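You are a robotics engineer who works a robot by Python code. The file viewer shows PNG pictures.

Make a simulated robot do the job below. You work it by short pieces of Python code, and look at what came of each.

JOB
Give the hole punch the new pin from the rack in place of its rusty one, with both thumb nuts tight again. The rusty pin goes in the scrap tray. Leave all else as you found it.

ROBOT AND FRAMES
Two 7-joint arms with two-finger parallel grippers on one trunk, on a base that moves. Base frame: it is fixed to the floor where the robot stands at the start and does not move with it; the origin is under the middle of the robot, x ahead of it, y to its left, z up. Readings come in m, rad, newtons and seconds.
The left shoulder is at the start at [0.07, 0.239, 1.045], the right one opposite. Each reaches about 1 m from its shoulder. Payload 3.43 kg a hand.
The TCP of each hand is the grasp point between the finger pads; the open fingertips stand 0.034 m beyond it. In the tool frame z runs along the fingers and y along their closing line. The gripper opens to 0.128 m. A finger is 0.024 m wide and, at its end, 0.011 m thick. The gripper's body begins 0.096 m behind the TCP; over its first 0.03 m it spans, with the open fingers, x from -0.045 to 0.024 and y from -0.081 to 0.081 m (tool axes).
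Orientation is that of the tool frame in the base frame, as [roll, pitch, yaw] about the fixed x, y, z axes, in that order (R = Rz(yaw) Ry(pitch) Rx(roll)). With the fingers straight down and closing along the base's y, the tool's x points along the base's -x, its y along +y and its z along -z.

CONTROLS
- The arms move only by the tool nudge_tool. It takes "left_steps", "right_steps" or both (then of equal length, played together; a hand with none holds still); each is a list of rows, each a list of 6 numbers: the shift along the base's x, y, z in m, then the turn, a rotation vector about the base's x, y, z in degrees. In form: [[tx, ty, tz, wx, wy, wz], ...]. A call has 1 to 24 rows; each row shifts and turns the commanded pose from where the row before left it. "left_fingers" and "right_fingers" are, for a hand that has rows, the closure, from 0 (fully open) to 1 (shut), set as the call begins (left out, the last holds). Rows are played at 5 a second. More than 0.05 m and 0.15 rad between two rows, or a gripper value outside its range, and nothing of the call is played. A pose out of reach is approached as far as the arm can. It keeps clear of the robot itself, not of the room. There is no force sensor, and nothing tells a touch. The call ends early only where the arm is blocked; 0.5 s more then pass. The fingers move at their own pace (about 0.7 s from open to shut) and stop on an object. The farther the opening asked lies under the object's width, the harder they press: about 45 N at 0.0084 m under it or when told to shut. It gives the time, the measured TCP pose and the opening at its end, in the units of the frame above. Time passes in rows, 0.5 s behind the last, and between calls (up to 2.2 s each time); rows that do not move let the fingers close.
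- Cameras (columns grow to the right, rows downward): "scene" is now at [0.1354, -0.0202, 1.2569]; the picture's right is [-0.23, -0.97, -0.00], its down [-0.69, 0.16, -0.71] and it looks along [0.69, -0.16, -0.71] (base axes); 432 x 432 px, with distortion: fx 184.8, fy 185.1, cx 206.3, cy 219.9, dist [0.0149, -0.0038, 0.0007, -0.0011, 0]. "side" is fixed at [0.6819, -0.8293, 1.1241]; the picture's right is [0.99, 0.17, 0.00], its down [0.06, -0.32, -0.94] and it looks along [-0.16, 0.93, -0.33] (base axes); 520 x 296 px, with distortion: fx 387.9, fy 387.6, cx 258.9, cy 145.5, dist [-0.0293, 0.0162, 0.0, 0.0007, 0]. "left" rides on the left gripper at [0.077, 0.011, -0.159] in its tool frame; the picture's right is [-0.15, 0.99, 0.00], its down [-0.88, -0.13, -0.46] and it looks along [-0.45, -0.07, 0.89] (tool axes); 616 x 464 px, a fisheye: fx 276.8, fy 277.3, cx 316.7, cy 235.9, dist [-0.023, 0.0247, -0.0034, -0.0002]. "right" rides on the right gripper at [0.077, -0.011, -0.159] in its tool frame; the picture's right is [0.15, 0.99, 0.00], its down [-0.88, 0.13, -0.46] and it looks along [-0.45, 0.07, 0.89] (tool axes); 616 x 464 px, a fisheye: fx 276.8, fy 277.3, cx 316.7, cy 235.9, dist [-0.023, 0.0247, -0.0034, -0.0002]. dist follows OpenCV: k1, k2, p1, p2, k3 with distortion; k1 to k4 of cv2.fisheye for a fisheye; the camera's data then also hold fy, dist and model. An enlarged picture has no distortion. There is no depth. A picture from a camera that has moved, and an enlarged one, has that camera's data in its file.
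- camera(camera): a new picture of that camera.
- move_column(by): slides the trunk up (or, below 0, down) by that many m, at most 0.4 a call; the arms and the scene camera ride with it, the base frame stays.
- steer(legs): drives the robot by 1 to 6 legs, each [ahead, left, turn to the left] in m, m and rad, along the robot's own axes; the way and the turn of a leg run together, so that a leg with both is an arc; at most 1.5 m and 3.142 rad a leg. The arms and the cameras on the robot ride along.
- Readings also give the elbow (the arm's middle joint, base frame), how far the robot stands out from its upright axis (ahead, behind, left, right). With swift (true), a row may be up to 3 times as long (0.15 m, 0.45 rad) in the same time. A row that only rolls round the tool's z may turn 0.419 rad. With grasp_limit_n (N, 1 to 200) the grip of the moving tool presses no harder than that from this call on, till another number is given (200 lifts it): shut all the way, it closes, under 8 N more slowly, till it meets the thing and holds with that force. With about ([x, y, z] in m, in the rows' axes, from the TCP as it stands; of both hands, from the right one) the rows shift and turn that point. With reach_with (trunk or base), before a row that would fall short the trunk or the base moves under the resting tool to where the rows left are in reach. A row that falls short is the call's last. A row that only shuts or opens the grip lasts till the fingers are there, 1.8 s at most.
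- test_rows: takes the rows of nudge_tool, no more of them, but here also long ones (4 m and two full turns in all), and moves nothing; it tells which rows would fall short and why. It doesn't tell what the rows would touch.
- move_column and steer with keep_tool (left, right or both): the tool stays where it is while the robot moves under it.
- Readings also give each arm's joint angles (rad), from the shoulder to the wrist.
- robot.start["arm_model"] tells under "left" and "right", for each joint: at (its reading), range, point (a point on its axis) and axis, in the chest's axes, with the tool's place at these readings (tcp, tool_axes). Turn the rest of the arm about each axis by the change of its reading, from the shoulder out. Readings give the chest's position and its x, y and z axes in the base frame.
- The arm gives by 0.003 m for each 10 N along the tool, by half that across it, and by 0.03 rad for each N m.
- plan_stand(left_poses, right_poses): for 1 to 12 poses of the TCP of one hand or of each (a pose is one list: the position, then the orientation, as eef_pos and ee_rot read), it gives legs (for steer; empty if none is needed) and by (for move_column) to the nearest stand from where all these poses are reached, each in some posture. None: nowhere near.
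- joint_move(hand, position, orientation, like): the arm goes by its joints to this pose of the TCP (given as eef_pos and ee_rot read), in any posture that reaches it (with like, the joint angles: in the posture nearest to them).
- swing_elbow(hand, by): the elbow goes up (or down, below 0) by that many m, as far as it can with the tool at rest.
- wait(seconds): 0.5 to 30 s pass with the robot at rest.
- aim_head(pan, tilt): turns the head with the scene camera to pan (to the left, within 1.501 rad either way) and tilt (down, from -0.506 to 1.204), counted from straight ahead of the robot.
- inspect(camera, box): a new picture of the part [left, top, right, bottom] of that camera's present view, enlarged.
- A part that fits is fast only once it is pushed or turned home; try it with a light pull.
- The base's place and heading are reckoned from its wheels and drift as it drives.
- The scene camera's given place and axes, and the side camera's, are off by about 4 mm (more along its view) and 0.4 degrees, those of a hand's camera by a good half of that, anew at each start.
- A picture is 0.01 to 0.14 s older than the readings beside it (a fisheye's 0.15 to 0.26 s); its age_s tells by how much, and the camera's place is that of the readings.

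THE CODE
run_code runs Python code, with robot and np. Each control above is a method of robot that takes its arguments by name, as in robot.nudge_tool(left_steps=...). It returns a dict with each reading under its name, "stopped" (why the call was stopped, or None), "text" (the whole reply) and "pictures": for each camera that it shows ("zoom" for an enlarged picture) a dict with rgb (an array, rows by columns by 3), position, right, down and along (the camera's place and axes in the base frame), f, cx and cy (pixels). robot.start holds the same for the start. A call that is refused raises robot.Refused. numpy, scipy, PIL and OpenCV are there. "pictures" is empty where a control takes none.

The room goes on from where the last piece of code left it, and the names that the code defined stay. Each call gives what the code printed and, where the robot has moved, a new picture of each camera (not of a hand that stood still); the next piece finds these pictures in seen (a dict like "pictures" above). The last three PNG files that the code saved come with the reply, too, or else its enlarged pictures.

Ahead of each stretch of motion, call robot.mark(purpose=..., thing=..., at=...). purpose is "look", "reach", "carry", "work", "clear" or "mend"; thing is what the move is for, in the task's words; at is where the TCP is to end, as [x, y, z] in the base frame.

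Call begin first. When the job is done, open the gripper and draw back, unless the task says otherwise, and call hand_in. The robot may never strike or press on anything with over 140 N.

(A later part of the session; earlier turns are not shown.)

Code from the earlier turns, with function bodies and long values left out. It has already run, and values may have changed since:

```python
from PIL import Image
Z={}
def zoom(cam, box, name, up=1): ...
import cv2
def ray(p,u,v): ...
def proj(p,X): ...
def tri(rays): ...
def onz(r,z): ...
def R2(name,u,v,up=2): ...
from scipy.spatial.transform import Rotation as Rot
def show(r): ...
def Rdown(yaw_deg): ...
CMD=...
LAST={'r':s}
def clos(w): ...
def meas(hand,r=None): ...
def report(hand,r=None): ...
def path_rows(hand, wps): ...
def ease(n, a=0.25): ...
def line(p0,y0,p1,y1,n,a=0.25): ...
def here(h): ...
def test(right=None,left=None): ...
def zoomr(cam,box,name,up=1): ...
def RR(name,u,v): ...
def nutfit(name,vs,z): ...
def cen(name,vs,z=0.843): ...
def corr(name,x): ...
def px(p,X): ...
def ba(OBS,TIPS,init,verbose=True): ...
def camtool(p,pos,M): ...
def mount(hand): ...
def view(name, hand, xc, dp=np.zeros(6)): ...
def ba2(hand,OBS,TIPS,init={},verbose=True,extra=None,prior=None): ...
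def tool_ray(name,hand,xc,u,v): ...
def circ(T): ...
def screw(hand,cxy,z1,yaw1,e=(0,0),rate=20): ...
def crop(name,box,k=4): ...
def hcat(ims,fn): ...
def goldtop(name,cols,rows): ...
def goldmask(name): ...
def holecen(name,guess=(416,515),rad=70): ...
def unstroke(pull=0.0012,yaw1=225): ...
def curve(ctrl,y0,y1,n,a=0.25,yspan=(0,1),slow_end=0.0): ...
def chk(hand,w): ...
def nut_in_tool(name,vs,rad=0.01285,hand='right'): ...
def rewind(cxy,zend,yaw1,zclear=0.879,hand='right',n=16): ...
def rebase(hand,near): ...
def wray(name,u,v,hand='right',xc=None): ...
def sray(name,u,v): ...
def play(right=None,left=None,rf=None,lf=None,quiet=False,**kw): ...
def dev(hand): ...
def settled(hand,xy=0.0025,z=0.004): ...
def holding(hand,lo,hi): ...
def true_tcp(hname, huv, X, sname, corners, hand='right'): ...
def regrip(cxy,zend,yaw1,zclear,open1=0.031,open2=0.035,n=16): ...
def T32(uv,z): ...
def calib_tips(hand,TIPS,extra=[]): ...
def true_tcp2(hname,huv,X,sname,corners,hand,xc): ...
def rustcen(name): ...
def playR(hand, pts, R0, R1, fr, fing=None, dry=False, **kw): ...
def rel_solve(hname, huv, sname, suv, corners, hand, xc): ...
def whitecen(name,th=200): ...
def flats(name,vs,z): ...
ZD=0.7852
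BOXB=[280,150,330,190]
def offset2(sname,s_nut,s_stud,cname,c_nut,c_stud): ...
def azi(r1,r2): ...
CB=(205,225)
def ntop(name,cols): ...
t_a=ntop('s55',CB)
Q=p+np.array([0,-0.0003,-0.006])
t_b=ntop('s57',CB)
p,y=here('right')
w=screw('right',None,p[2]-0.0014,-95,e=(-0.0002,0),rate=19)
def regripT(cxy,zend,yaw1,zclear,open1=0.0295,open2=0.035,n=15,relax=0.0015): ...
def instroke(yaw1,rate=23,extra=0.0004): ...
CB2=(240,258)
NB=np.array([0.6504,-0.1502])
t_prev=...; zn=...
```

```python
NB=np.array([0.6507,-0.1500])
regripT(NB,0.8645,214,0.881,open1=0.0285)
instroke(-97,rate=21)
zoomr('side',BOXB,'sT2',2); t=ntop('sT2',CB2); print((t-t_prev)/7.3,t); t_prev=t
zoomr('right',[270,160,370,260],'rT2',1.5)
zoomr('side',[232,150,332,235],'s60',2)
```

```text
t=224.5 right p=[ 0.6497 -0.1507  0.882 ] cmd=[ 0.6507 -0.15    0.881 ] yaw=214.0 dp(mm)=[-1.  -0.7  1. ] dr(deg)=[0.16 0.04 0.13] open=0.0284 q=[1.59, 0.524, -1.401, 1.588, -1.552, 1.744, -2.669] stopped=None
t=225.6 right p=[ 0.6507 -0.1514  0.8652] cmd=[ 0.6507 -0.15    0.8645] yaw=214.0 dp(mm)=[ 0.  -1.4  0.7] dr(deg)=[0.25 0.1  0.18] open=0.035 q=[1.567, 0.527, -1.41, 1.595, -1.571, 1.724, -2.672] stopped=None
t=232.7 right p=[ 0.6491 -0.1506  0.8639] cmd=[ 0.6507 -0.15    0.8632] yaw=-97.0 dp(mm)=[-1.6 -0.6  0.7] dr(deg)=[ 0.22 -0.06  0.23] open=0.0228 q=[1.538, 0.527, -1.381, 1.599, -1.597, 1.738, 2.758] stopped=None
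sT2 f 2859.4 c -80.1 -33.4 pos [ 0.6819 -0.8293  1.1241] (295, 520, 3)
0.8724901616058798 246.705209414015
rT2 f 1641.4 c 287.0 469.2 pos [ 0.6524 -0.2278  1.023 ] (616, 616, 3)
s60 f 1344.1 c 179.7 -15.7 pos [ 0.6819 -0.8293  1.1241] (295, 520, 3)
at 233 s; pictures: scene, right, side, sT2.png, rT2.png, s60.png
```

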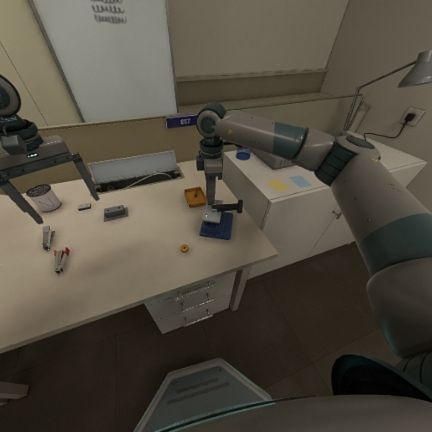

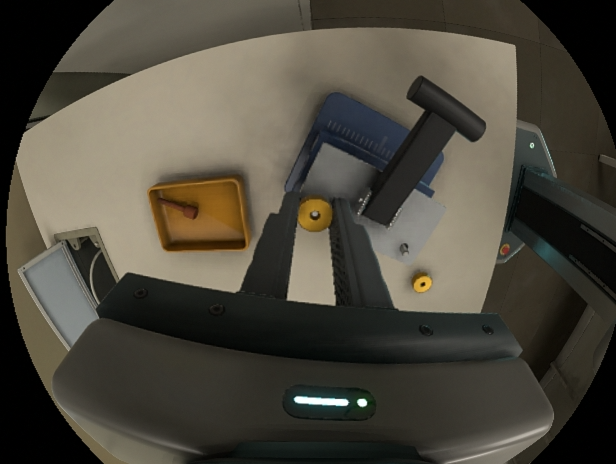

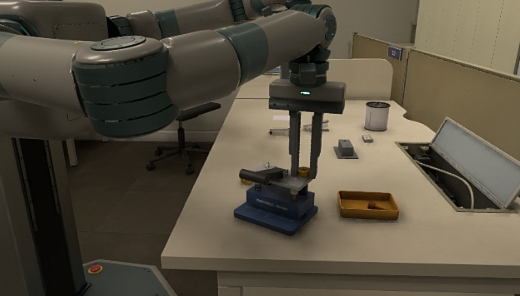

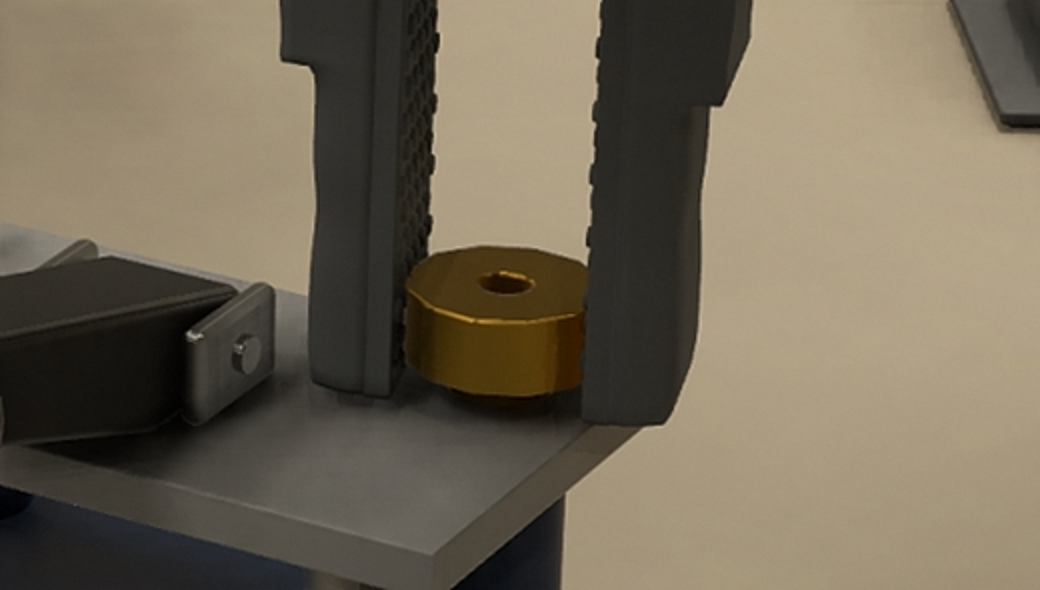

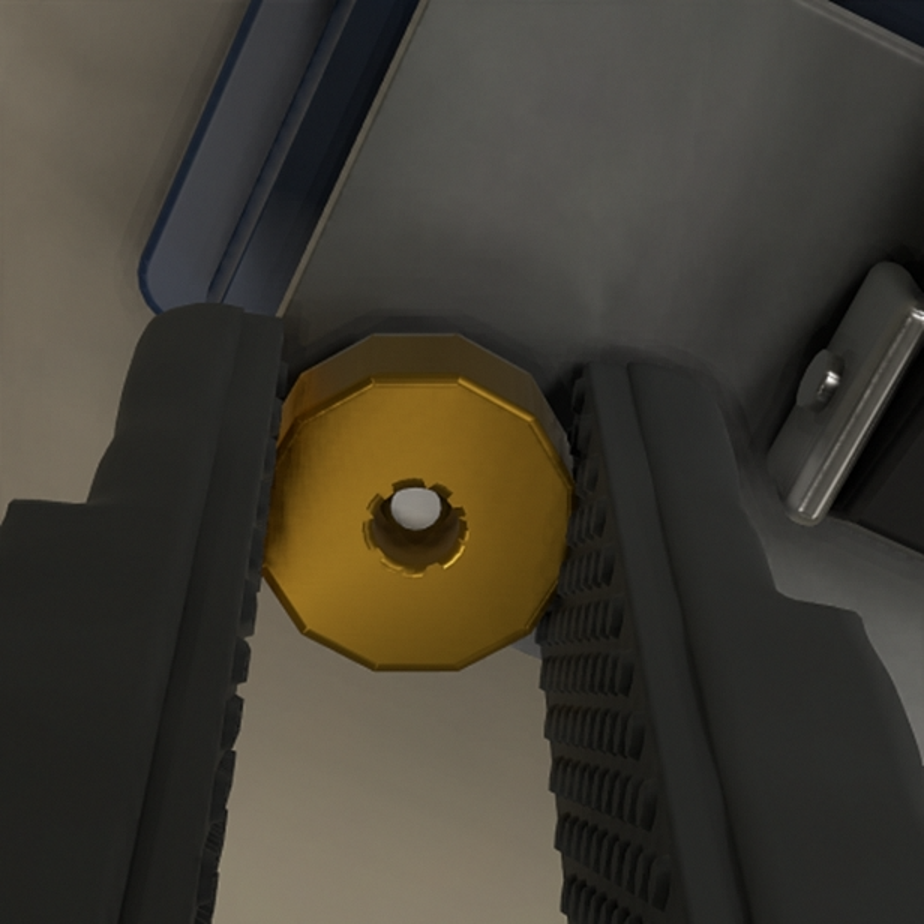

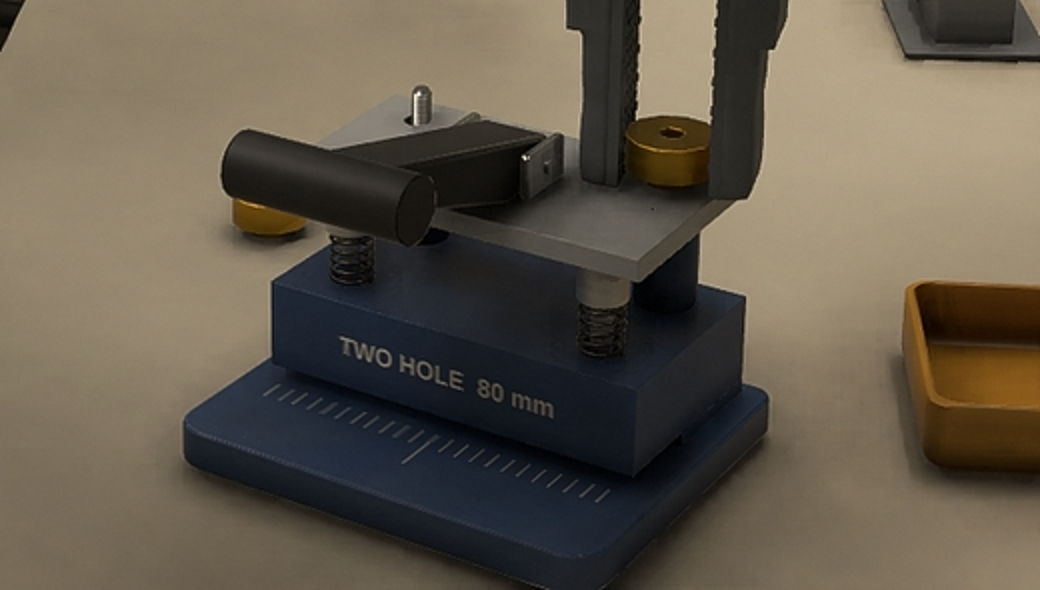

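```python
BOXP=[232,175,312,235]
def grab(cam,box): return robot.inspect(camera=cam,box=box)['pictures']['zoom']['rgb']
def gray(a): return cv2.cvtColor(a,cv2.COLOR_RGB2GRAY).astype(np.float32)
def tshift(ref,cur,box):
    x0,y0,x1,y1=box; m=cv2.matchTemplate(gray(cur),gray(ref)[y0:y1,x0:x1],cv2.TM_CCOEFF_NORMED)
    j,i=np.unravel_index(m.argmax(),m.shape)
    def sub(a,b,c): return 0.5*(a-c)/(a-2*b+c)
    dx=i-x0+(sub(*m[j,i-1:i+2]) if 0<i<m.shape[1]-1 else 0); dy=j-y0+(sub(*m[j-1:j+2,i]) if 0<j<m.shape[0]-1 else 0)
    return np.round([dx,dy],2)
def nutang(img,cen=(277,349)):
    # phase of the 12-gon outline, from edge directions of the nut's top face (near half)
    g=cv2.GaussianBlur(gray(img),(0,0),1.0); gx=cv2.Sobel(g,cv2.CV_32F,1,0); gy=cv2.Sobel(g,cv2.CV_32F,0,1)
    yy,xx=np.mgrid[:g.shape[0],:g.shape[1]]; dx=xx-cen[0]; dy=(yy-cen[1])/0.93; rr=np.hypot(dx,dy)
    m=(rr>88)&(rr<116)&(dy>55)
    a=np.arctan2(gy*0.93,gx); wgt=(gx**2+gy**2)
    return round(np.degrees(np.angle((wgt*np.exp(12j*a))[m].sum()))/12,1)
for n in ['r5','r6','r10','r12','r45','rT1','rT2']: print(n,nutang(Z[n]['rgb']))
REFP=grab('side',BOXP); Image.fromarray(REFP).save('refp.png')
def status(tag=''):
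    cur=grab('side',BOXP); h=grab('right',[270,160,370,260])
    p,M=meas('right'); lag=np.degrees((Rot.from_matrix(M)*Rdown(CMD['right']['yaw']).inv()).as_rotvec()[2])
    sh=tshift(REFP,cur,(130,100,300,175))
    print(tag,'yaw',round(CMD['right']['yaw']),'lag',round(lag,2),'punch px',sh,'nut in hand',nutang(h),'open',LAST['r']['right_opening'])
    return lag,sh,nutang(h)
regripT(NB,0.8640,214,0.881,open1=0.0285)
status('grip')
instroke(74,rate=18,extra=0.0)
status()
zoomr('side',BOXB,'sT3',2); zoomr('right',[270,160,370,260],'rT3',1.5)
```

```text
r5 7.4
r6 14.6
r10 2.3
r12 0.3
r45 14.6
rT1 12.1
rT2 -0.8
t=237.2 right p=[ 0.6503 -0.1512  0.882 ] cmd=[ 0.6507 -0.15    0.881 ] yaw=214.0 dp(mm)=[-0.4 -1.2  1. ] dr(deg)=[ 0.14 -0.04  0.18] open=0.0292 q=[1.553, 0.525, -1.388, 1.595, -1.585, 1.744, -2.669] stopped=None
t=238.3 right p=[ 0.6516 -0.151   0.8651] cmd=[ 0.6507 -0.15    0.864 ] yaw=214.0 dp(mm)=[ 0.9 -1.   1.1] dr(deg)=[0.08 0.05 0.18] open=0.035 q=[1.543, 0.524, -1.391, 1.592, -1.593, 1.735, -2.674] stopped=None
grip yaw 214 lag 0.18 punch px [0.05 0.  ] nut in hand 14.4 open 0.023
t=241.5 right p=[ 0.6505 -0.1537  0.8639] cmd=[ 0.6507 -0.15    0.8636] yaw=74.0 dp(mm)=[-0.2 -3.7  0.3] dr(deg)=[ 0.    0.21 -0.26] open=0.023 q=[1.518, 0.522, -1.354, 1.597, -1.613, 1.761, -0.223] stopped=None
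 yaw 74 lag -0.26 punch px [ 0.05 -0.01] nut in hand 13.7 open 0.023
sT3 f 2859.4 c -80.1 -33.4 pos [ 0.6819 -0.8293  1.1241] (295, 520, 3)
rT3 f 1641.4 c 287.0 469.2 pos [ 0.6607 -0.0749  1.0234] (616, 616, 3)
at 242 s; pictures: scene, right, side, refp.png, sT3.png, rT3.png
```

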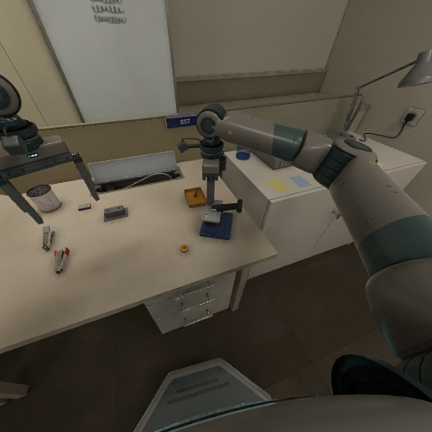

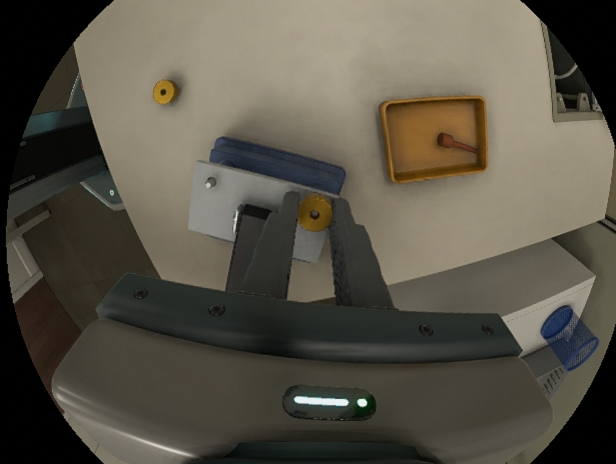

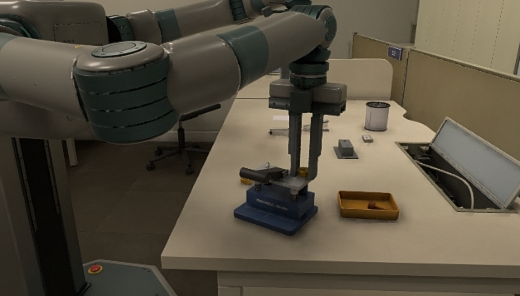

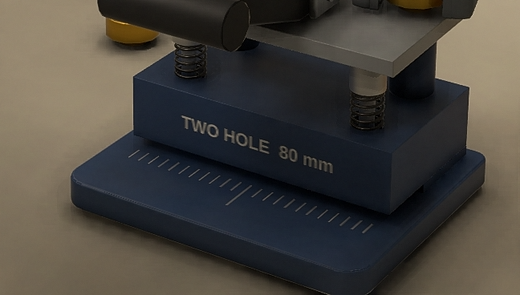

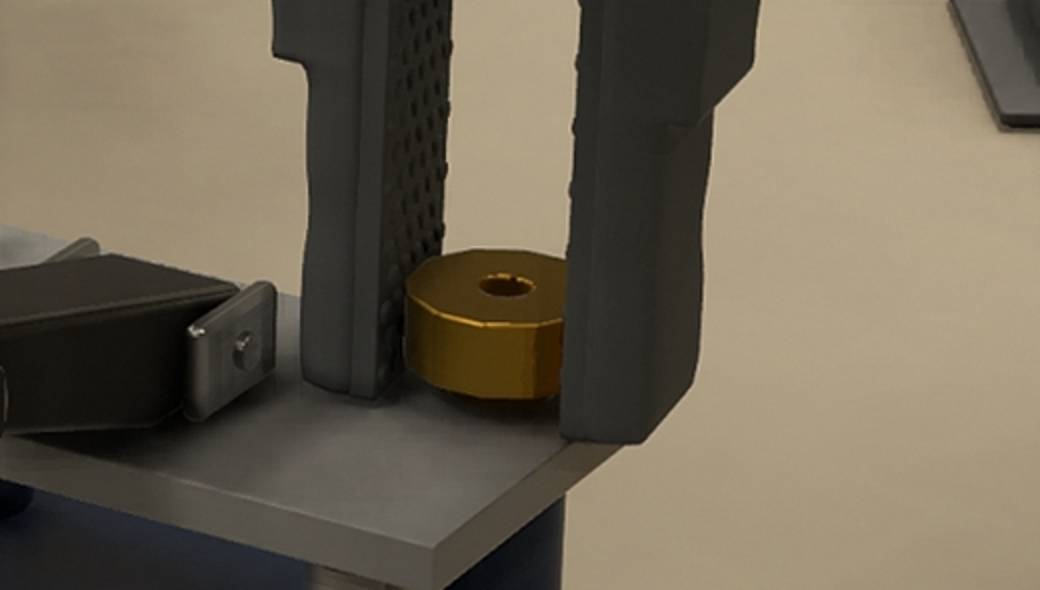

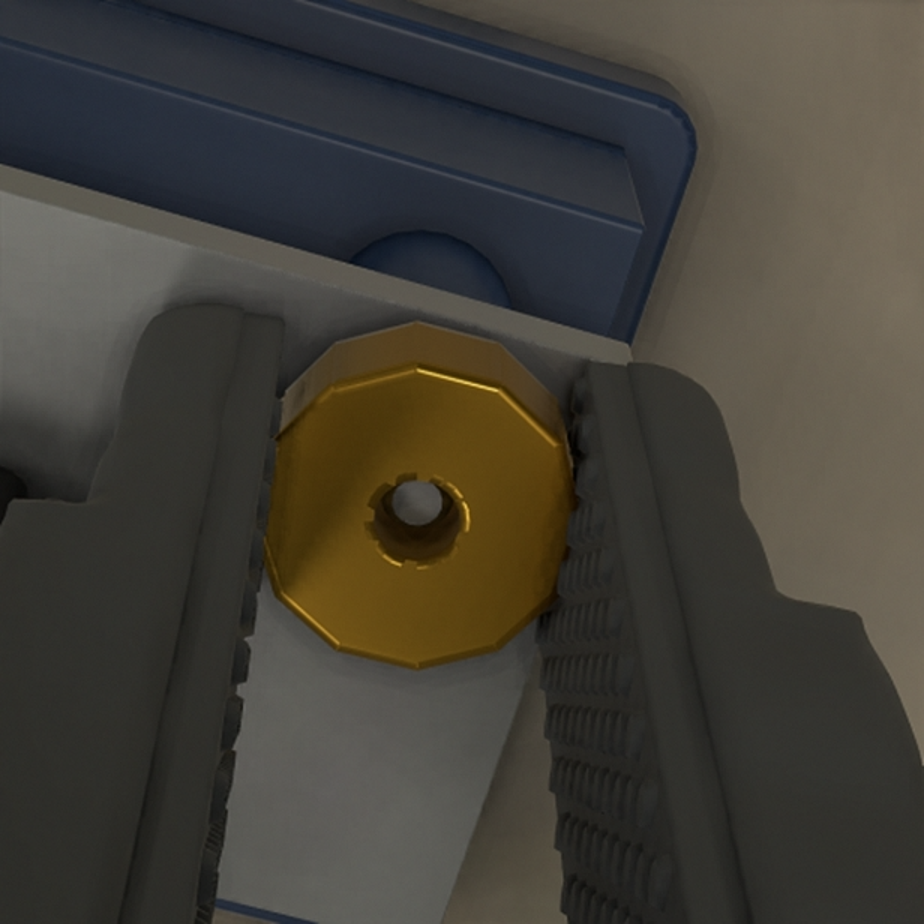

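```python
def snug(ymin,step=12,maxn=10):
    lag,sh,a0=status('start'); sh0=sh; prev=a0; slip=0
    for i in range(maxn):
        p,y=here('right')
        if y-step<ymin: print('range end'); return False
        play(right=[(p,y-step/2),(p,y-step)],quiet=True)
        lag,sh,a=status(); da=(a-prev+15)%30-15; prev=a; slip+=da
        if np.linalg.norm(sh-sh0)>1.5 or abs(slip)>8: print('slip',slip); return True
    return False
snug(-97)
zoomr('side',BOXB,'sT4',2); zoomr('right',[270,160,370,260],'rT4',1.5)
```

```text
start yaw 74 lag -0.26 punch px [ 0.05 -0.01] nut in hand 13.7 open 0.023
 yaw 62 lag -0.12 punch px [ 0.06 -0.01] nut in hand 13.7 open 0.023
 yaw 50 lag -0.38 punch px [ 0.07 -0.01] nut in hand 14.2 open 0.023
 yaw 38 lag 0.04 punch px [ 0.08 -0.02] nut in hand 14.9 open 0.023
 yaw 26 lag 0.13 punch px [ 0.1  -0.02] nut in hand -14.6 open 0.023
 yaw 14 lag 0.04 punch px [ 0.11 -0.02] nut in hand 15.0 open 0.023
 yaw 2 lag 0.29 punch px [ 0.12 -0.03] nut in hand 13.9 open 0.023
 yaw -10 lag 0.26 punch px [ 0.13 -0.03] nut in hand 14.3 open 0.023
 yaw -22 lag 0.17 punch px [ 0.13 -0.03] nut in hand 14.9 open 0.023
 yaw -34 lag 0.31 punch px [ 0.14 -0.03] nut in hand 14.9 open 0.023
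 yaw -46 lag 0.28 punch px [ 0.14 -0.03] nut in hand 14.2 open 0.023
sT4 f 2859.4 c -80.1 -33.4 pos [ 0.6819 -0.8293  1.1241] (295, 520, 3)
rT4 f 1641.4 c 287.0 469.2 pos [ 0.7106 -0.1974  1.0213] (616, 616, 3)
at 251 s; pictures: scene, right, side, sT4.png, rT4.png
```

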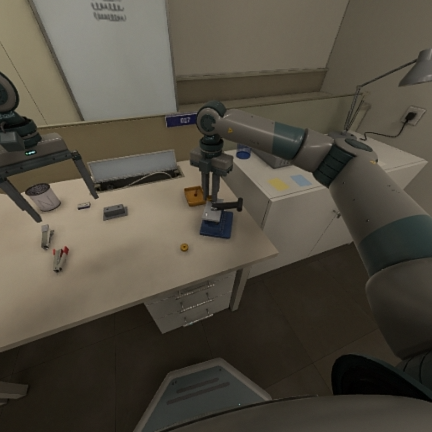

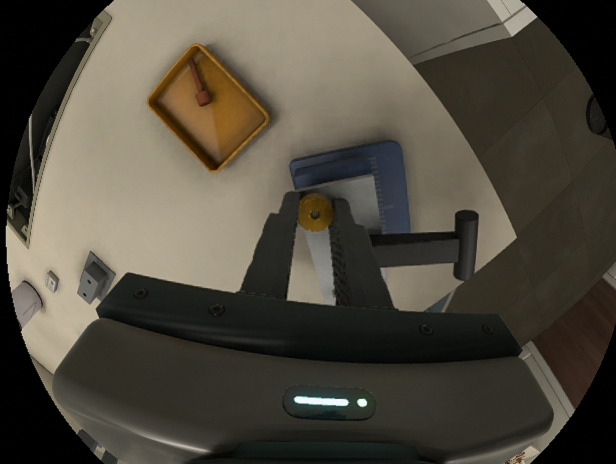

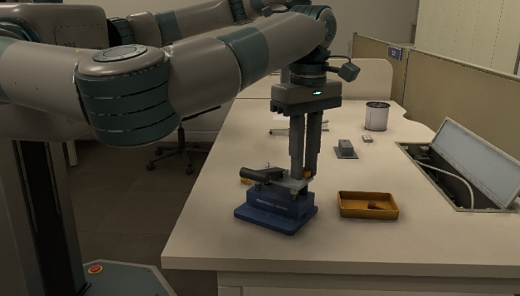

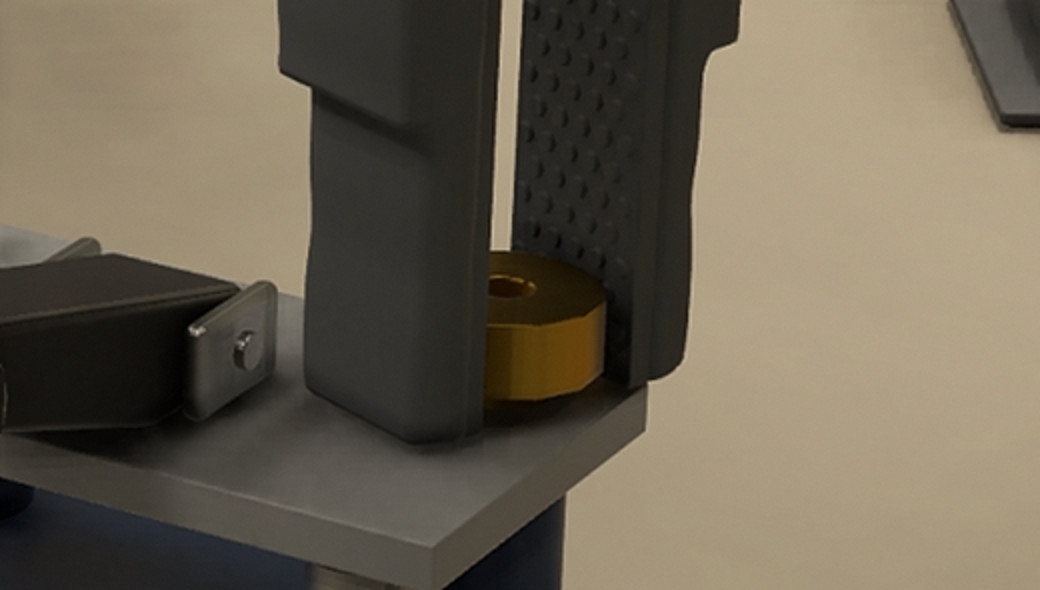

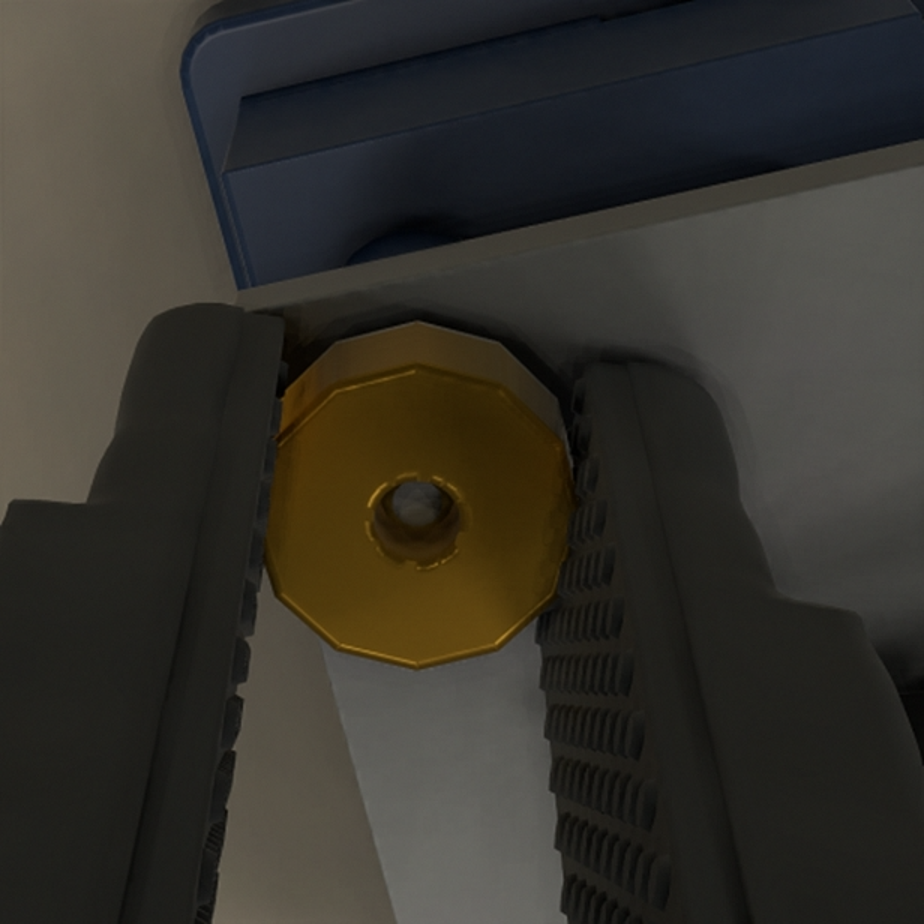

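```python
print(snug(-100))
zoomr('side',BOXB,'sT5',2); zoomr('right',[270,160,370,260],'rT5',1.5)
print(ntop('sT5',CB2))
```

```text
start yaw -46 lag 0.28 punch px [ 0.14 -0.03] nut in hand 14.2 open 0.023
 yaw -58 lag 0.48 punch px [ 0.15 -0.03] nut in hand 14.6 open 0.023
 yaw -70 lag 0.67 punch px [ 0.15 -0.03] nut in hand 14.9 open 0.023
 yaw -82 lag 0.7 punch px [ 0.16 -0.03] nut in hand 14.1 open 0.023
 yaw -94 lag 0.78 punch px [ 0.16 -0.03] nut in hand 14.0 open 0.023
range end
False
sT5 f 2859.4 c -80.1 -33.4 pos [ 0.6819 -0.8293  1.1241] (295, 520, 3)
rT5 f 1641.4 c 287.0 469.2 pos [ 0.6558 -0.2269  1.0224] (616, 616, 3)
250.84934518174205
at 254 s; pictures: scene, right, side, sT5.png, rT5.png
```

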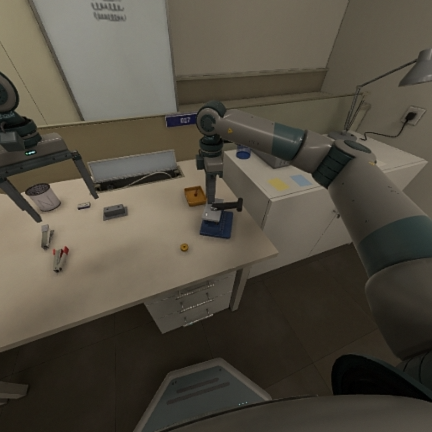

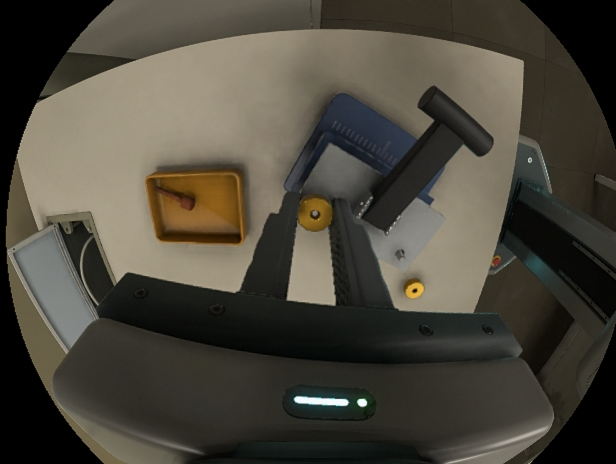

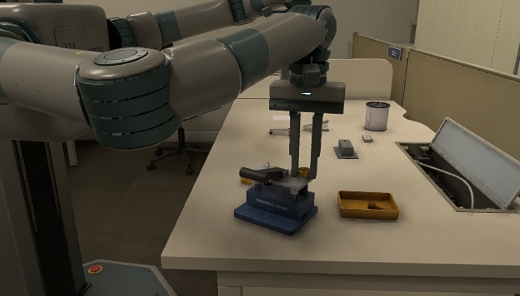

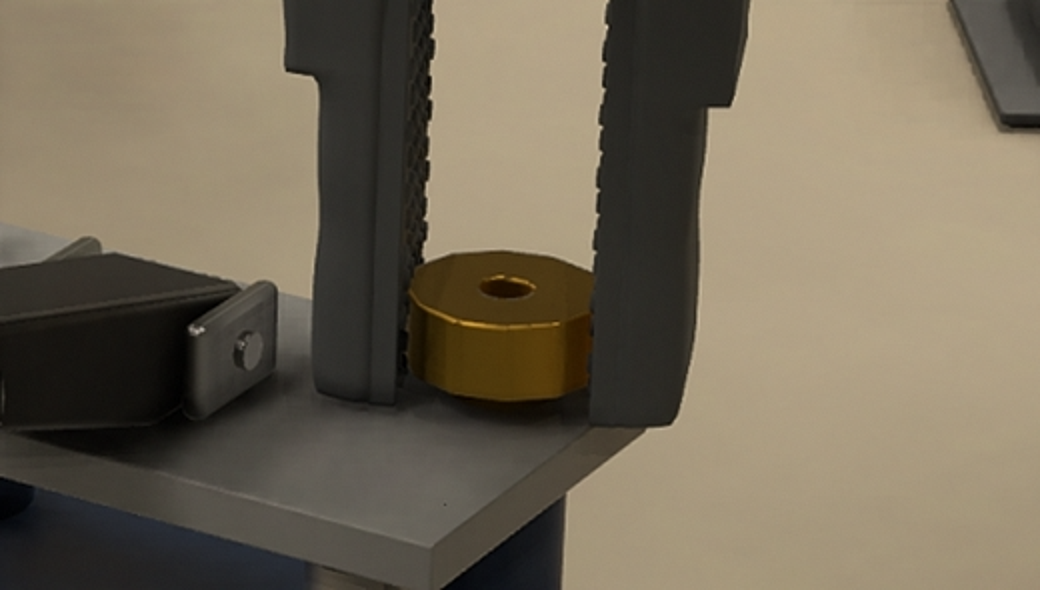

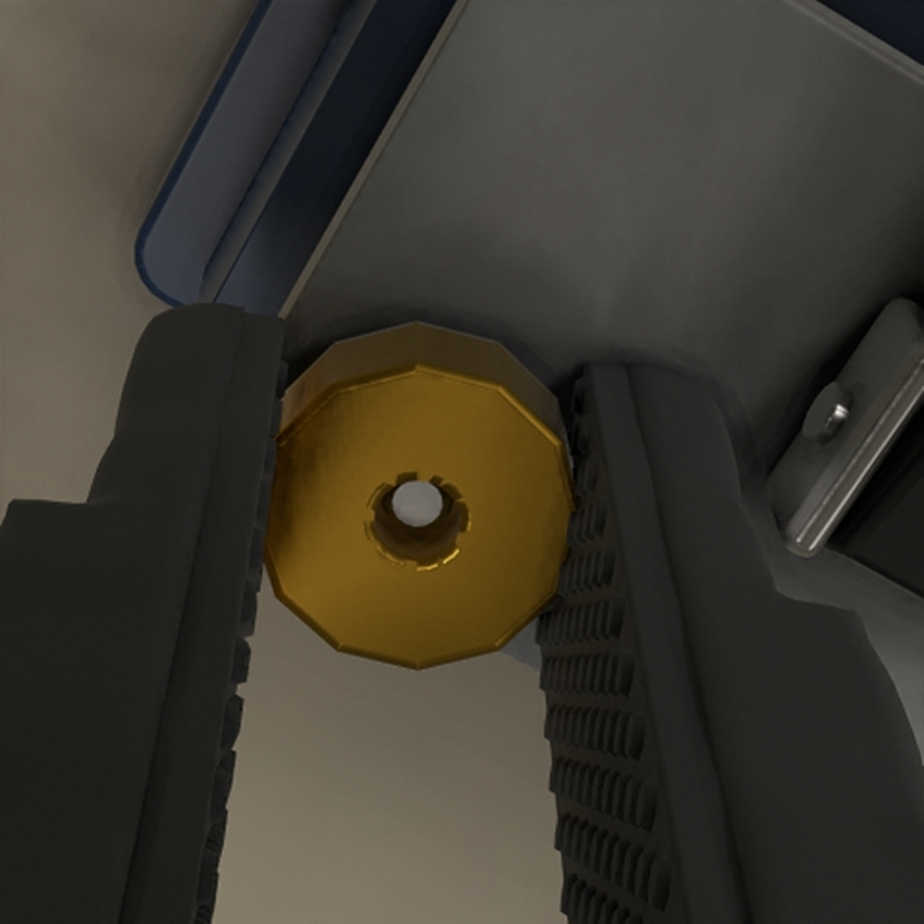

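```python
print(snug(-111,step=8))
print(LAST['r']['text'])
```

```text
start yaw -94 lag 0.78 punch px [ 0.16 -0.03] nut in hand 13.9 open 0.023
 yaw -102 lag 0.82 punch px [ 0.16 -0.03] nut in hand 13.8 open 0.023
 yaw -110 lag 0.62 punch px [ 0.16 -0.03] nut in hand 13.6 open 0.023
range end
False
time: 256.4
left_eef_pos: [0.5976, 0.2579, 0.9522]
left_ee_rot: [3.138, -0.002, -2.621]
left_opening: 0.1276
left_joint angles: [1.847, 0.784, -1.58, 1.759, 1.796, -1.717, 1.51]
left_elbow: [0.3859, 0.5188, 1.1371]
right_eef_pos: [0.6499, -0.1494, 0.8636]
right_ee_rot: [3.14, 0.007, -1.909]
right_opening: 0.023
right_joint angles: [1.508, 0.52, -1.321, 1.599, -1.621, 1.78, 2.976]
right_elbow: [0.4588, -0.4277, 1.0363]
right joints allow a turn about the tool's z of: [0.0, -5.934]
trunk travel left (down, up): [-0.528, 0.412]
robot x, y, heading: [-0.0005, -0.0008, -0.001]
stands out: [0.719, 0.299, 0.592, 0.504]
chest position: [0.0063, 0.0006, 1.0484]
chest axes: [[1.0, 0.0, -0.005], [0.0, 1.0, -0.0005], [0.005, 0.0005, 1.0]]
head pan, tilt: [-0.23, 0.78]
at 256 s; pictures: scene, right, side, 377_zoom.png, 379_zoom.png, 380_zoom.png
```

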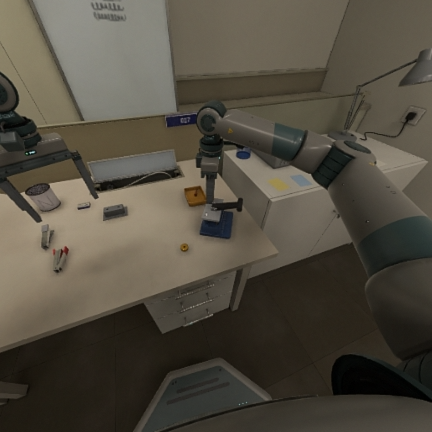

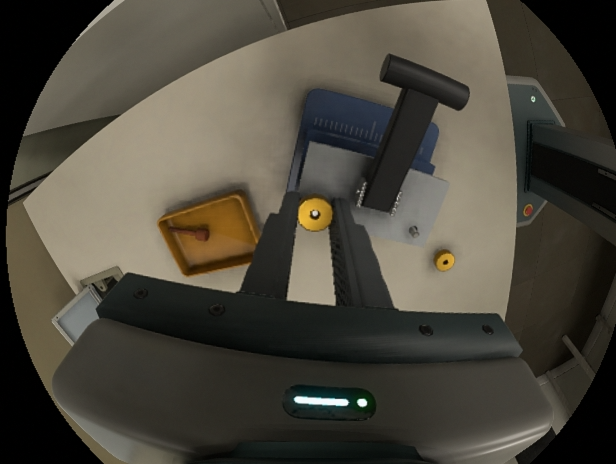

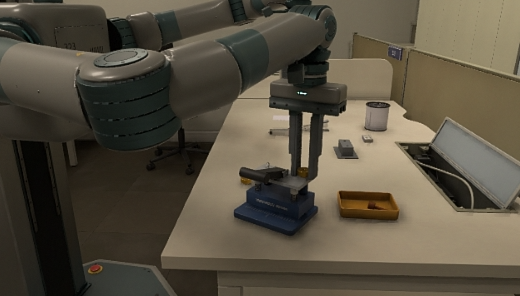

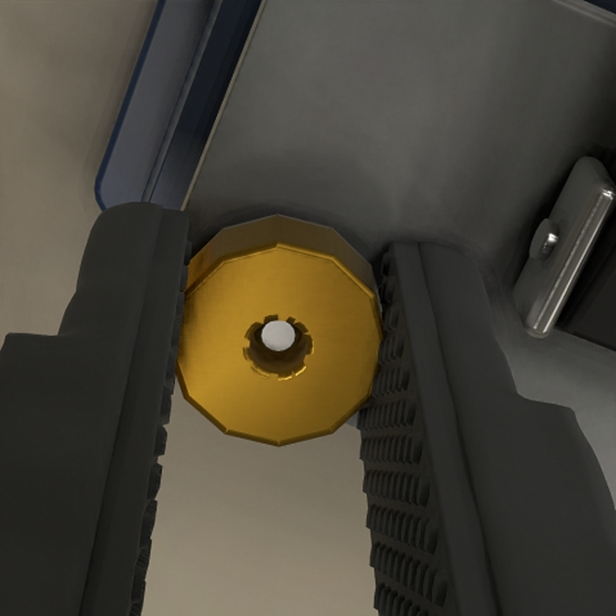

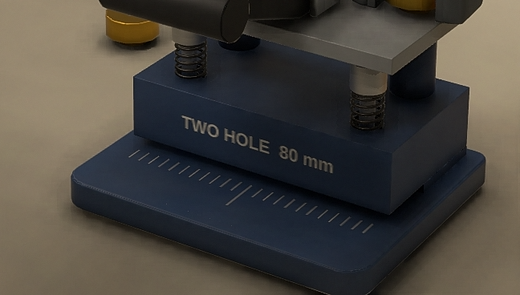

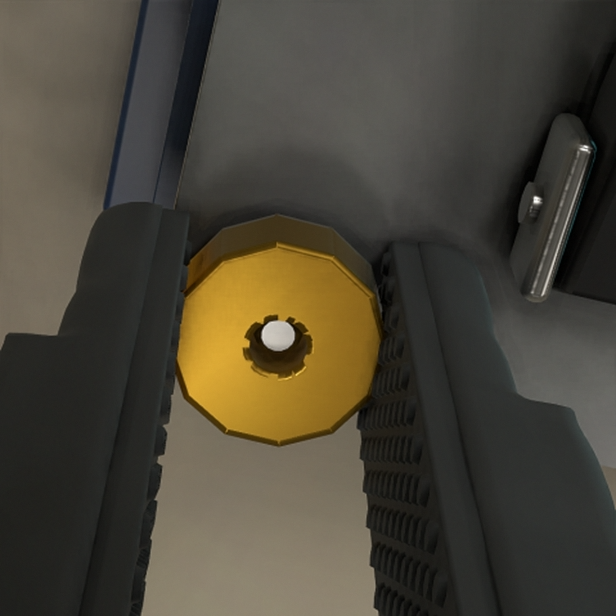

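```python
regripT(NB,0.8640,40,0.880,open1=0.0285,n=9)
def snug(ymin,step=12,maxn=10,maxlag=1.4):
    lag,sh,a0=status('start'); sh0=sh; prev=a0; slip=0
    for i in range(maxn):
        p,y=here('right')
        if y-step<ymin: print('range end'); return False
        play(right=[(p,y-step/2),(p,y-step)],quiet=True)
        lag,sh,a=status(); da=(a-prev+15)%30-15; prev=a; slip+=da
        if np.linalg.norm(sh-sh0)>1.5 or abs(slip)>16 or lag>maxlag: print('slip',slip); return True
    return False
print(snug(-100,maxn=8))
zoomr('side',BOXB,'sT6',2); zoomr('right',[270,160,370,260],'rT6',1.5)
```

```text
t=259.4 right p=[ 0.6496 -0.1498  0.8806] cmd=[ 0.6507 -0.15    0.88  ] yaw=40.0 dp(mm)=[-1.1  0.2  0.6] dr(deg)=[-0.42  0.18 -0.06] open=0.0281 q=[1.564, 0.518, -1.379, 1.588, -1.578, 1.765, 0.372] stopped=None
t=260.5 right p=[ 0.6496 -0.1506  0.865 ] cmd=[ 0.6507 -0.15    0.864 ] yaw=40.0 dp(mm)=[-1.1 -0.6  1. ] dr(deg)=[-0.37  0.21 -0.12] open=0.0351 q=[1.543, 0.522, -1.388, 1.595, -1.595, 1.745, 0.372] stopped=None
start yaw 40 lag -0.18 punch px [-0. -0.] nut in hand 13.5 open 0.0242
 yaw 28 lag 0.25 punch px [-0. -0.] nut in hand 2.5 open 0.0231
 yaw 16 lag 0.9 punch px [-0.01 -0.01] nut in hand -0.3 open 0.0231
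 yaw 4 lag 1.04 punch px [-0.02 -0.01] nut in hand -1.5 open 0.0231
 yaw -8 lag 1.12 punch px [-0.02 -0.01] nut in hand -2.6 open 0.0232
slip -16.1
True
sT6 f 2859.4 c -80.1 -33.4 pos [ 0.6819 -0.8293  1.1241] (295, 520, 3)
rT6 f 1641.4 c 287.0 469.2 pos [ 0.7276 -0.1474  1.0236] (616, 616, 3)
at 265 s; pictures: scene, right, side, sT6.png, rT6.png
```

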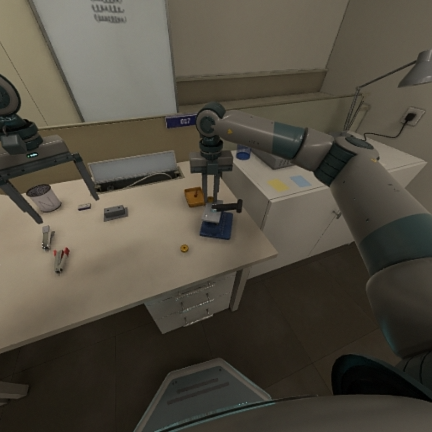

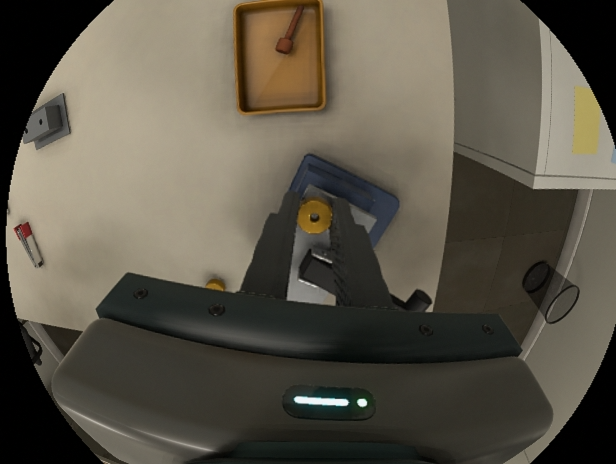

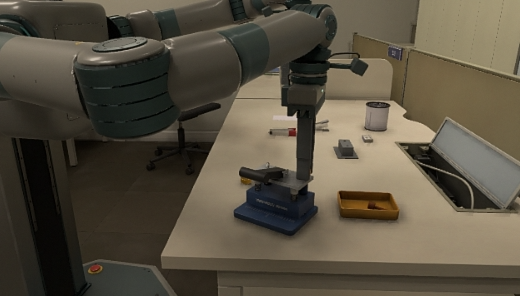

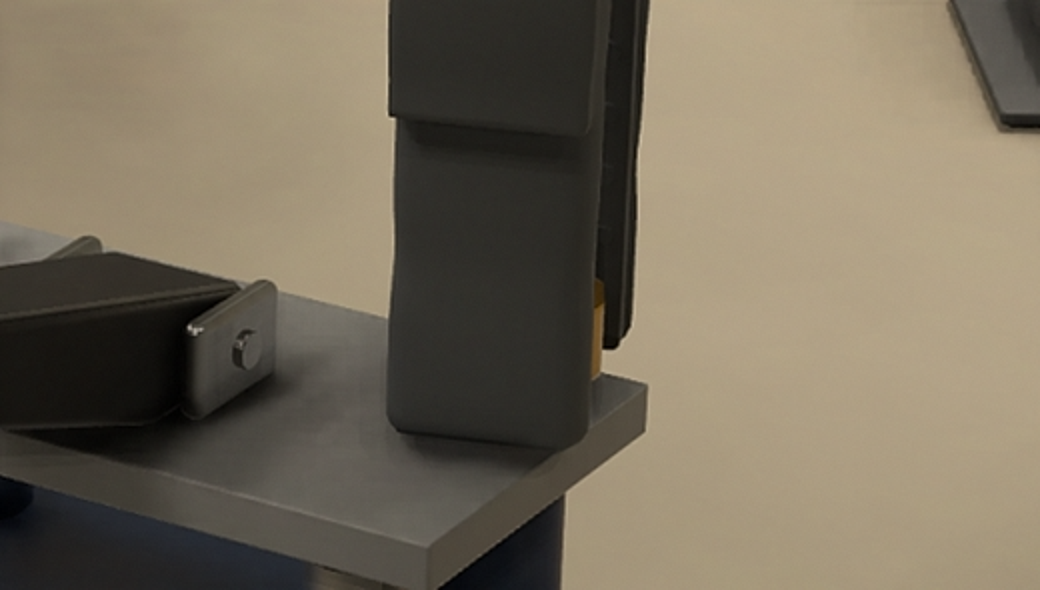

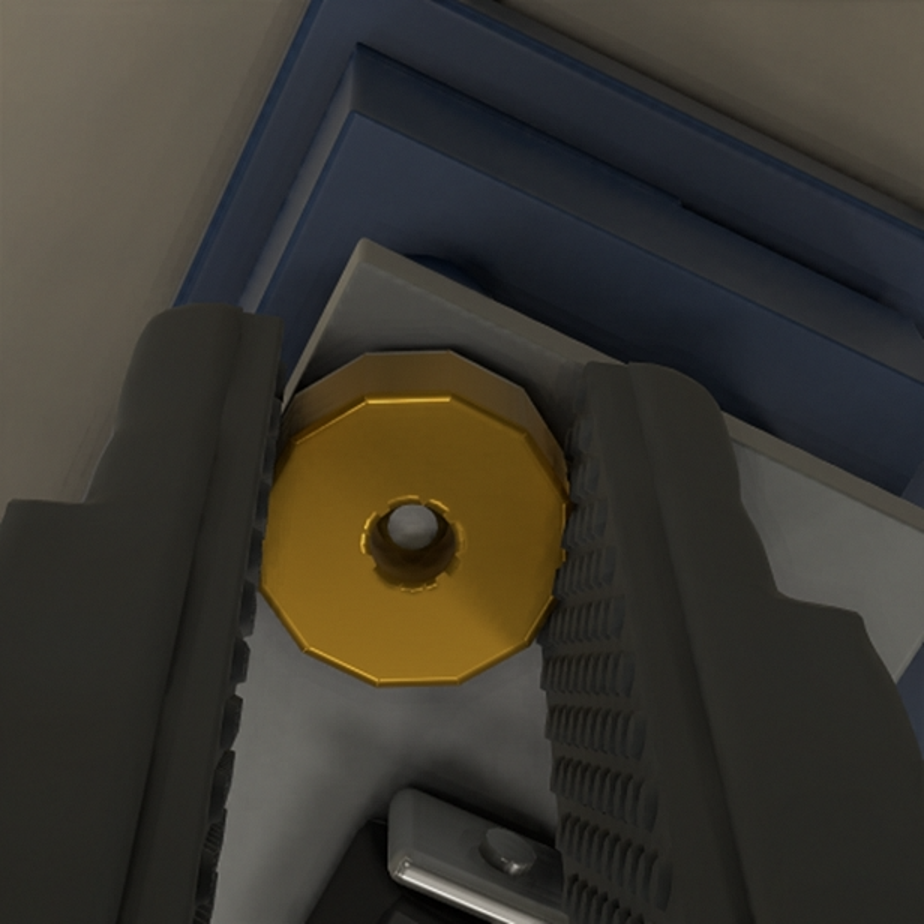

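```python
robot.mark(purpose='clear',thing='far thumb nut',at=[*NB,0.89])
p,y=here('right')
r=play(right=[(p,y+1.0)],rf=clos(0.038))
DA=np.array([0.5152,-0.0314])
robot.mark(purpose='reach',thing='near thumb nut',at=[*DA,ZD])
p,y=here('right')
w=curve([p,p+[0,0,0.02],p+[-0.005,0.01,0.04],[*DA,0.895],[*DA,0.84],[*DA,0.803]],y,131,21,yspan=(0.12,0.92)); w+=[w[-1]]; chk('right',w)
print(np.array([[*q,yy] for q,yy in w])[:8])
r=play(right=w,swift=True)
zoomr('right',[270,160,370,260],'r46',1.5)
zoomr('side',[232,150,332,235],'s61',2)
```

```text
t=267.1 right p=[ 0.6506 -0.151   0.8651] cmd=[ 0.6507 -0.15    0.864 ] yaw=-7.0 dp(mm)=[-0.1 -1.   1.1] dr(deg)=[-0.2   0.02  0.07] open=0.0382 q=[1.534, 0.522, -1.374, 1.595, -1.604, 1.751, 1.189] stopped=None
22 max step 0.0193 max turn 10.2
[[ 0.6507 -0.15    0.8676 -7.    ]
 [ 0.6505 -0.1496  0.8742 -7.    ]
 [ 0.6499 -0.1484  0.8833 -4.8628]
 [ 0.6481 -0.1449  0.8942  0.5907]
 [ 0.6394 -0.1361  0.8991  7.2526]
 [ 0.628  -0.1259  0.9005 14.9483]
 [ 0.6153 -0.115   0.9009 23.5031]
 [ 0.6017 -0.1035  0.9006 32.7425]]
t=271.8 right p=[ 0.5145 -0.0331  0.8052] cmd=[ 0.5152 -0.0314  0.803 ] yaw=131.0 dp(mm)=[-0.7 -1.7  2.2] dr(deg)=[-0.23 -0.   -0.08] open=0.0382 q=[1.477, 0.379, -1.48, 1.958, -1.635, 1.662, -0.71] stopped=None
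r46 f 1641.4 c 287.0 469.2 pos [0.4562 0.0187 0.9621] (616, 616, 3)
s61 f 1344.1 c 179.7 -15.7 pos [ 0.6819 -0.8293  1.1241] (295, 520, 3)
at 272 s; pictures: scene, right, side, r46.png, s61.png
```

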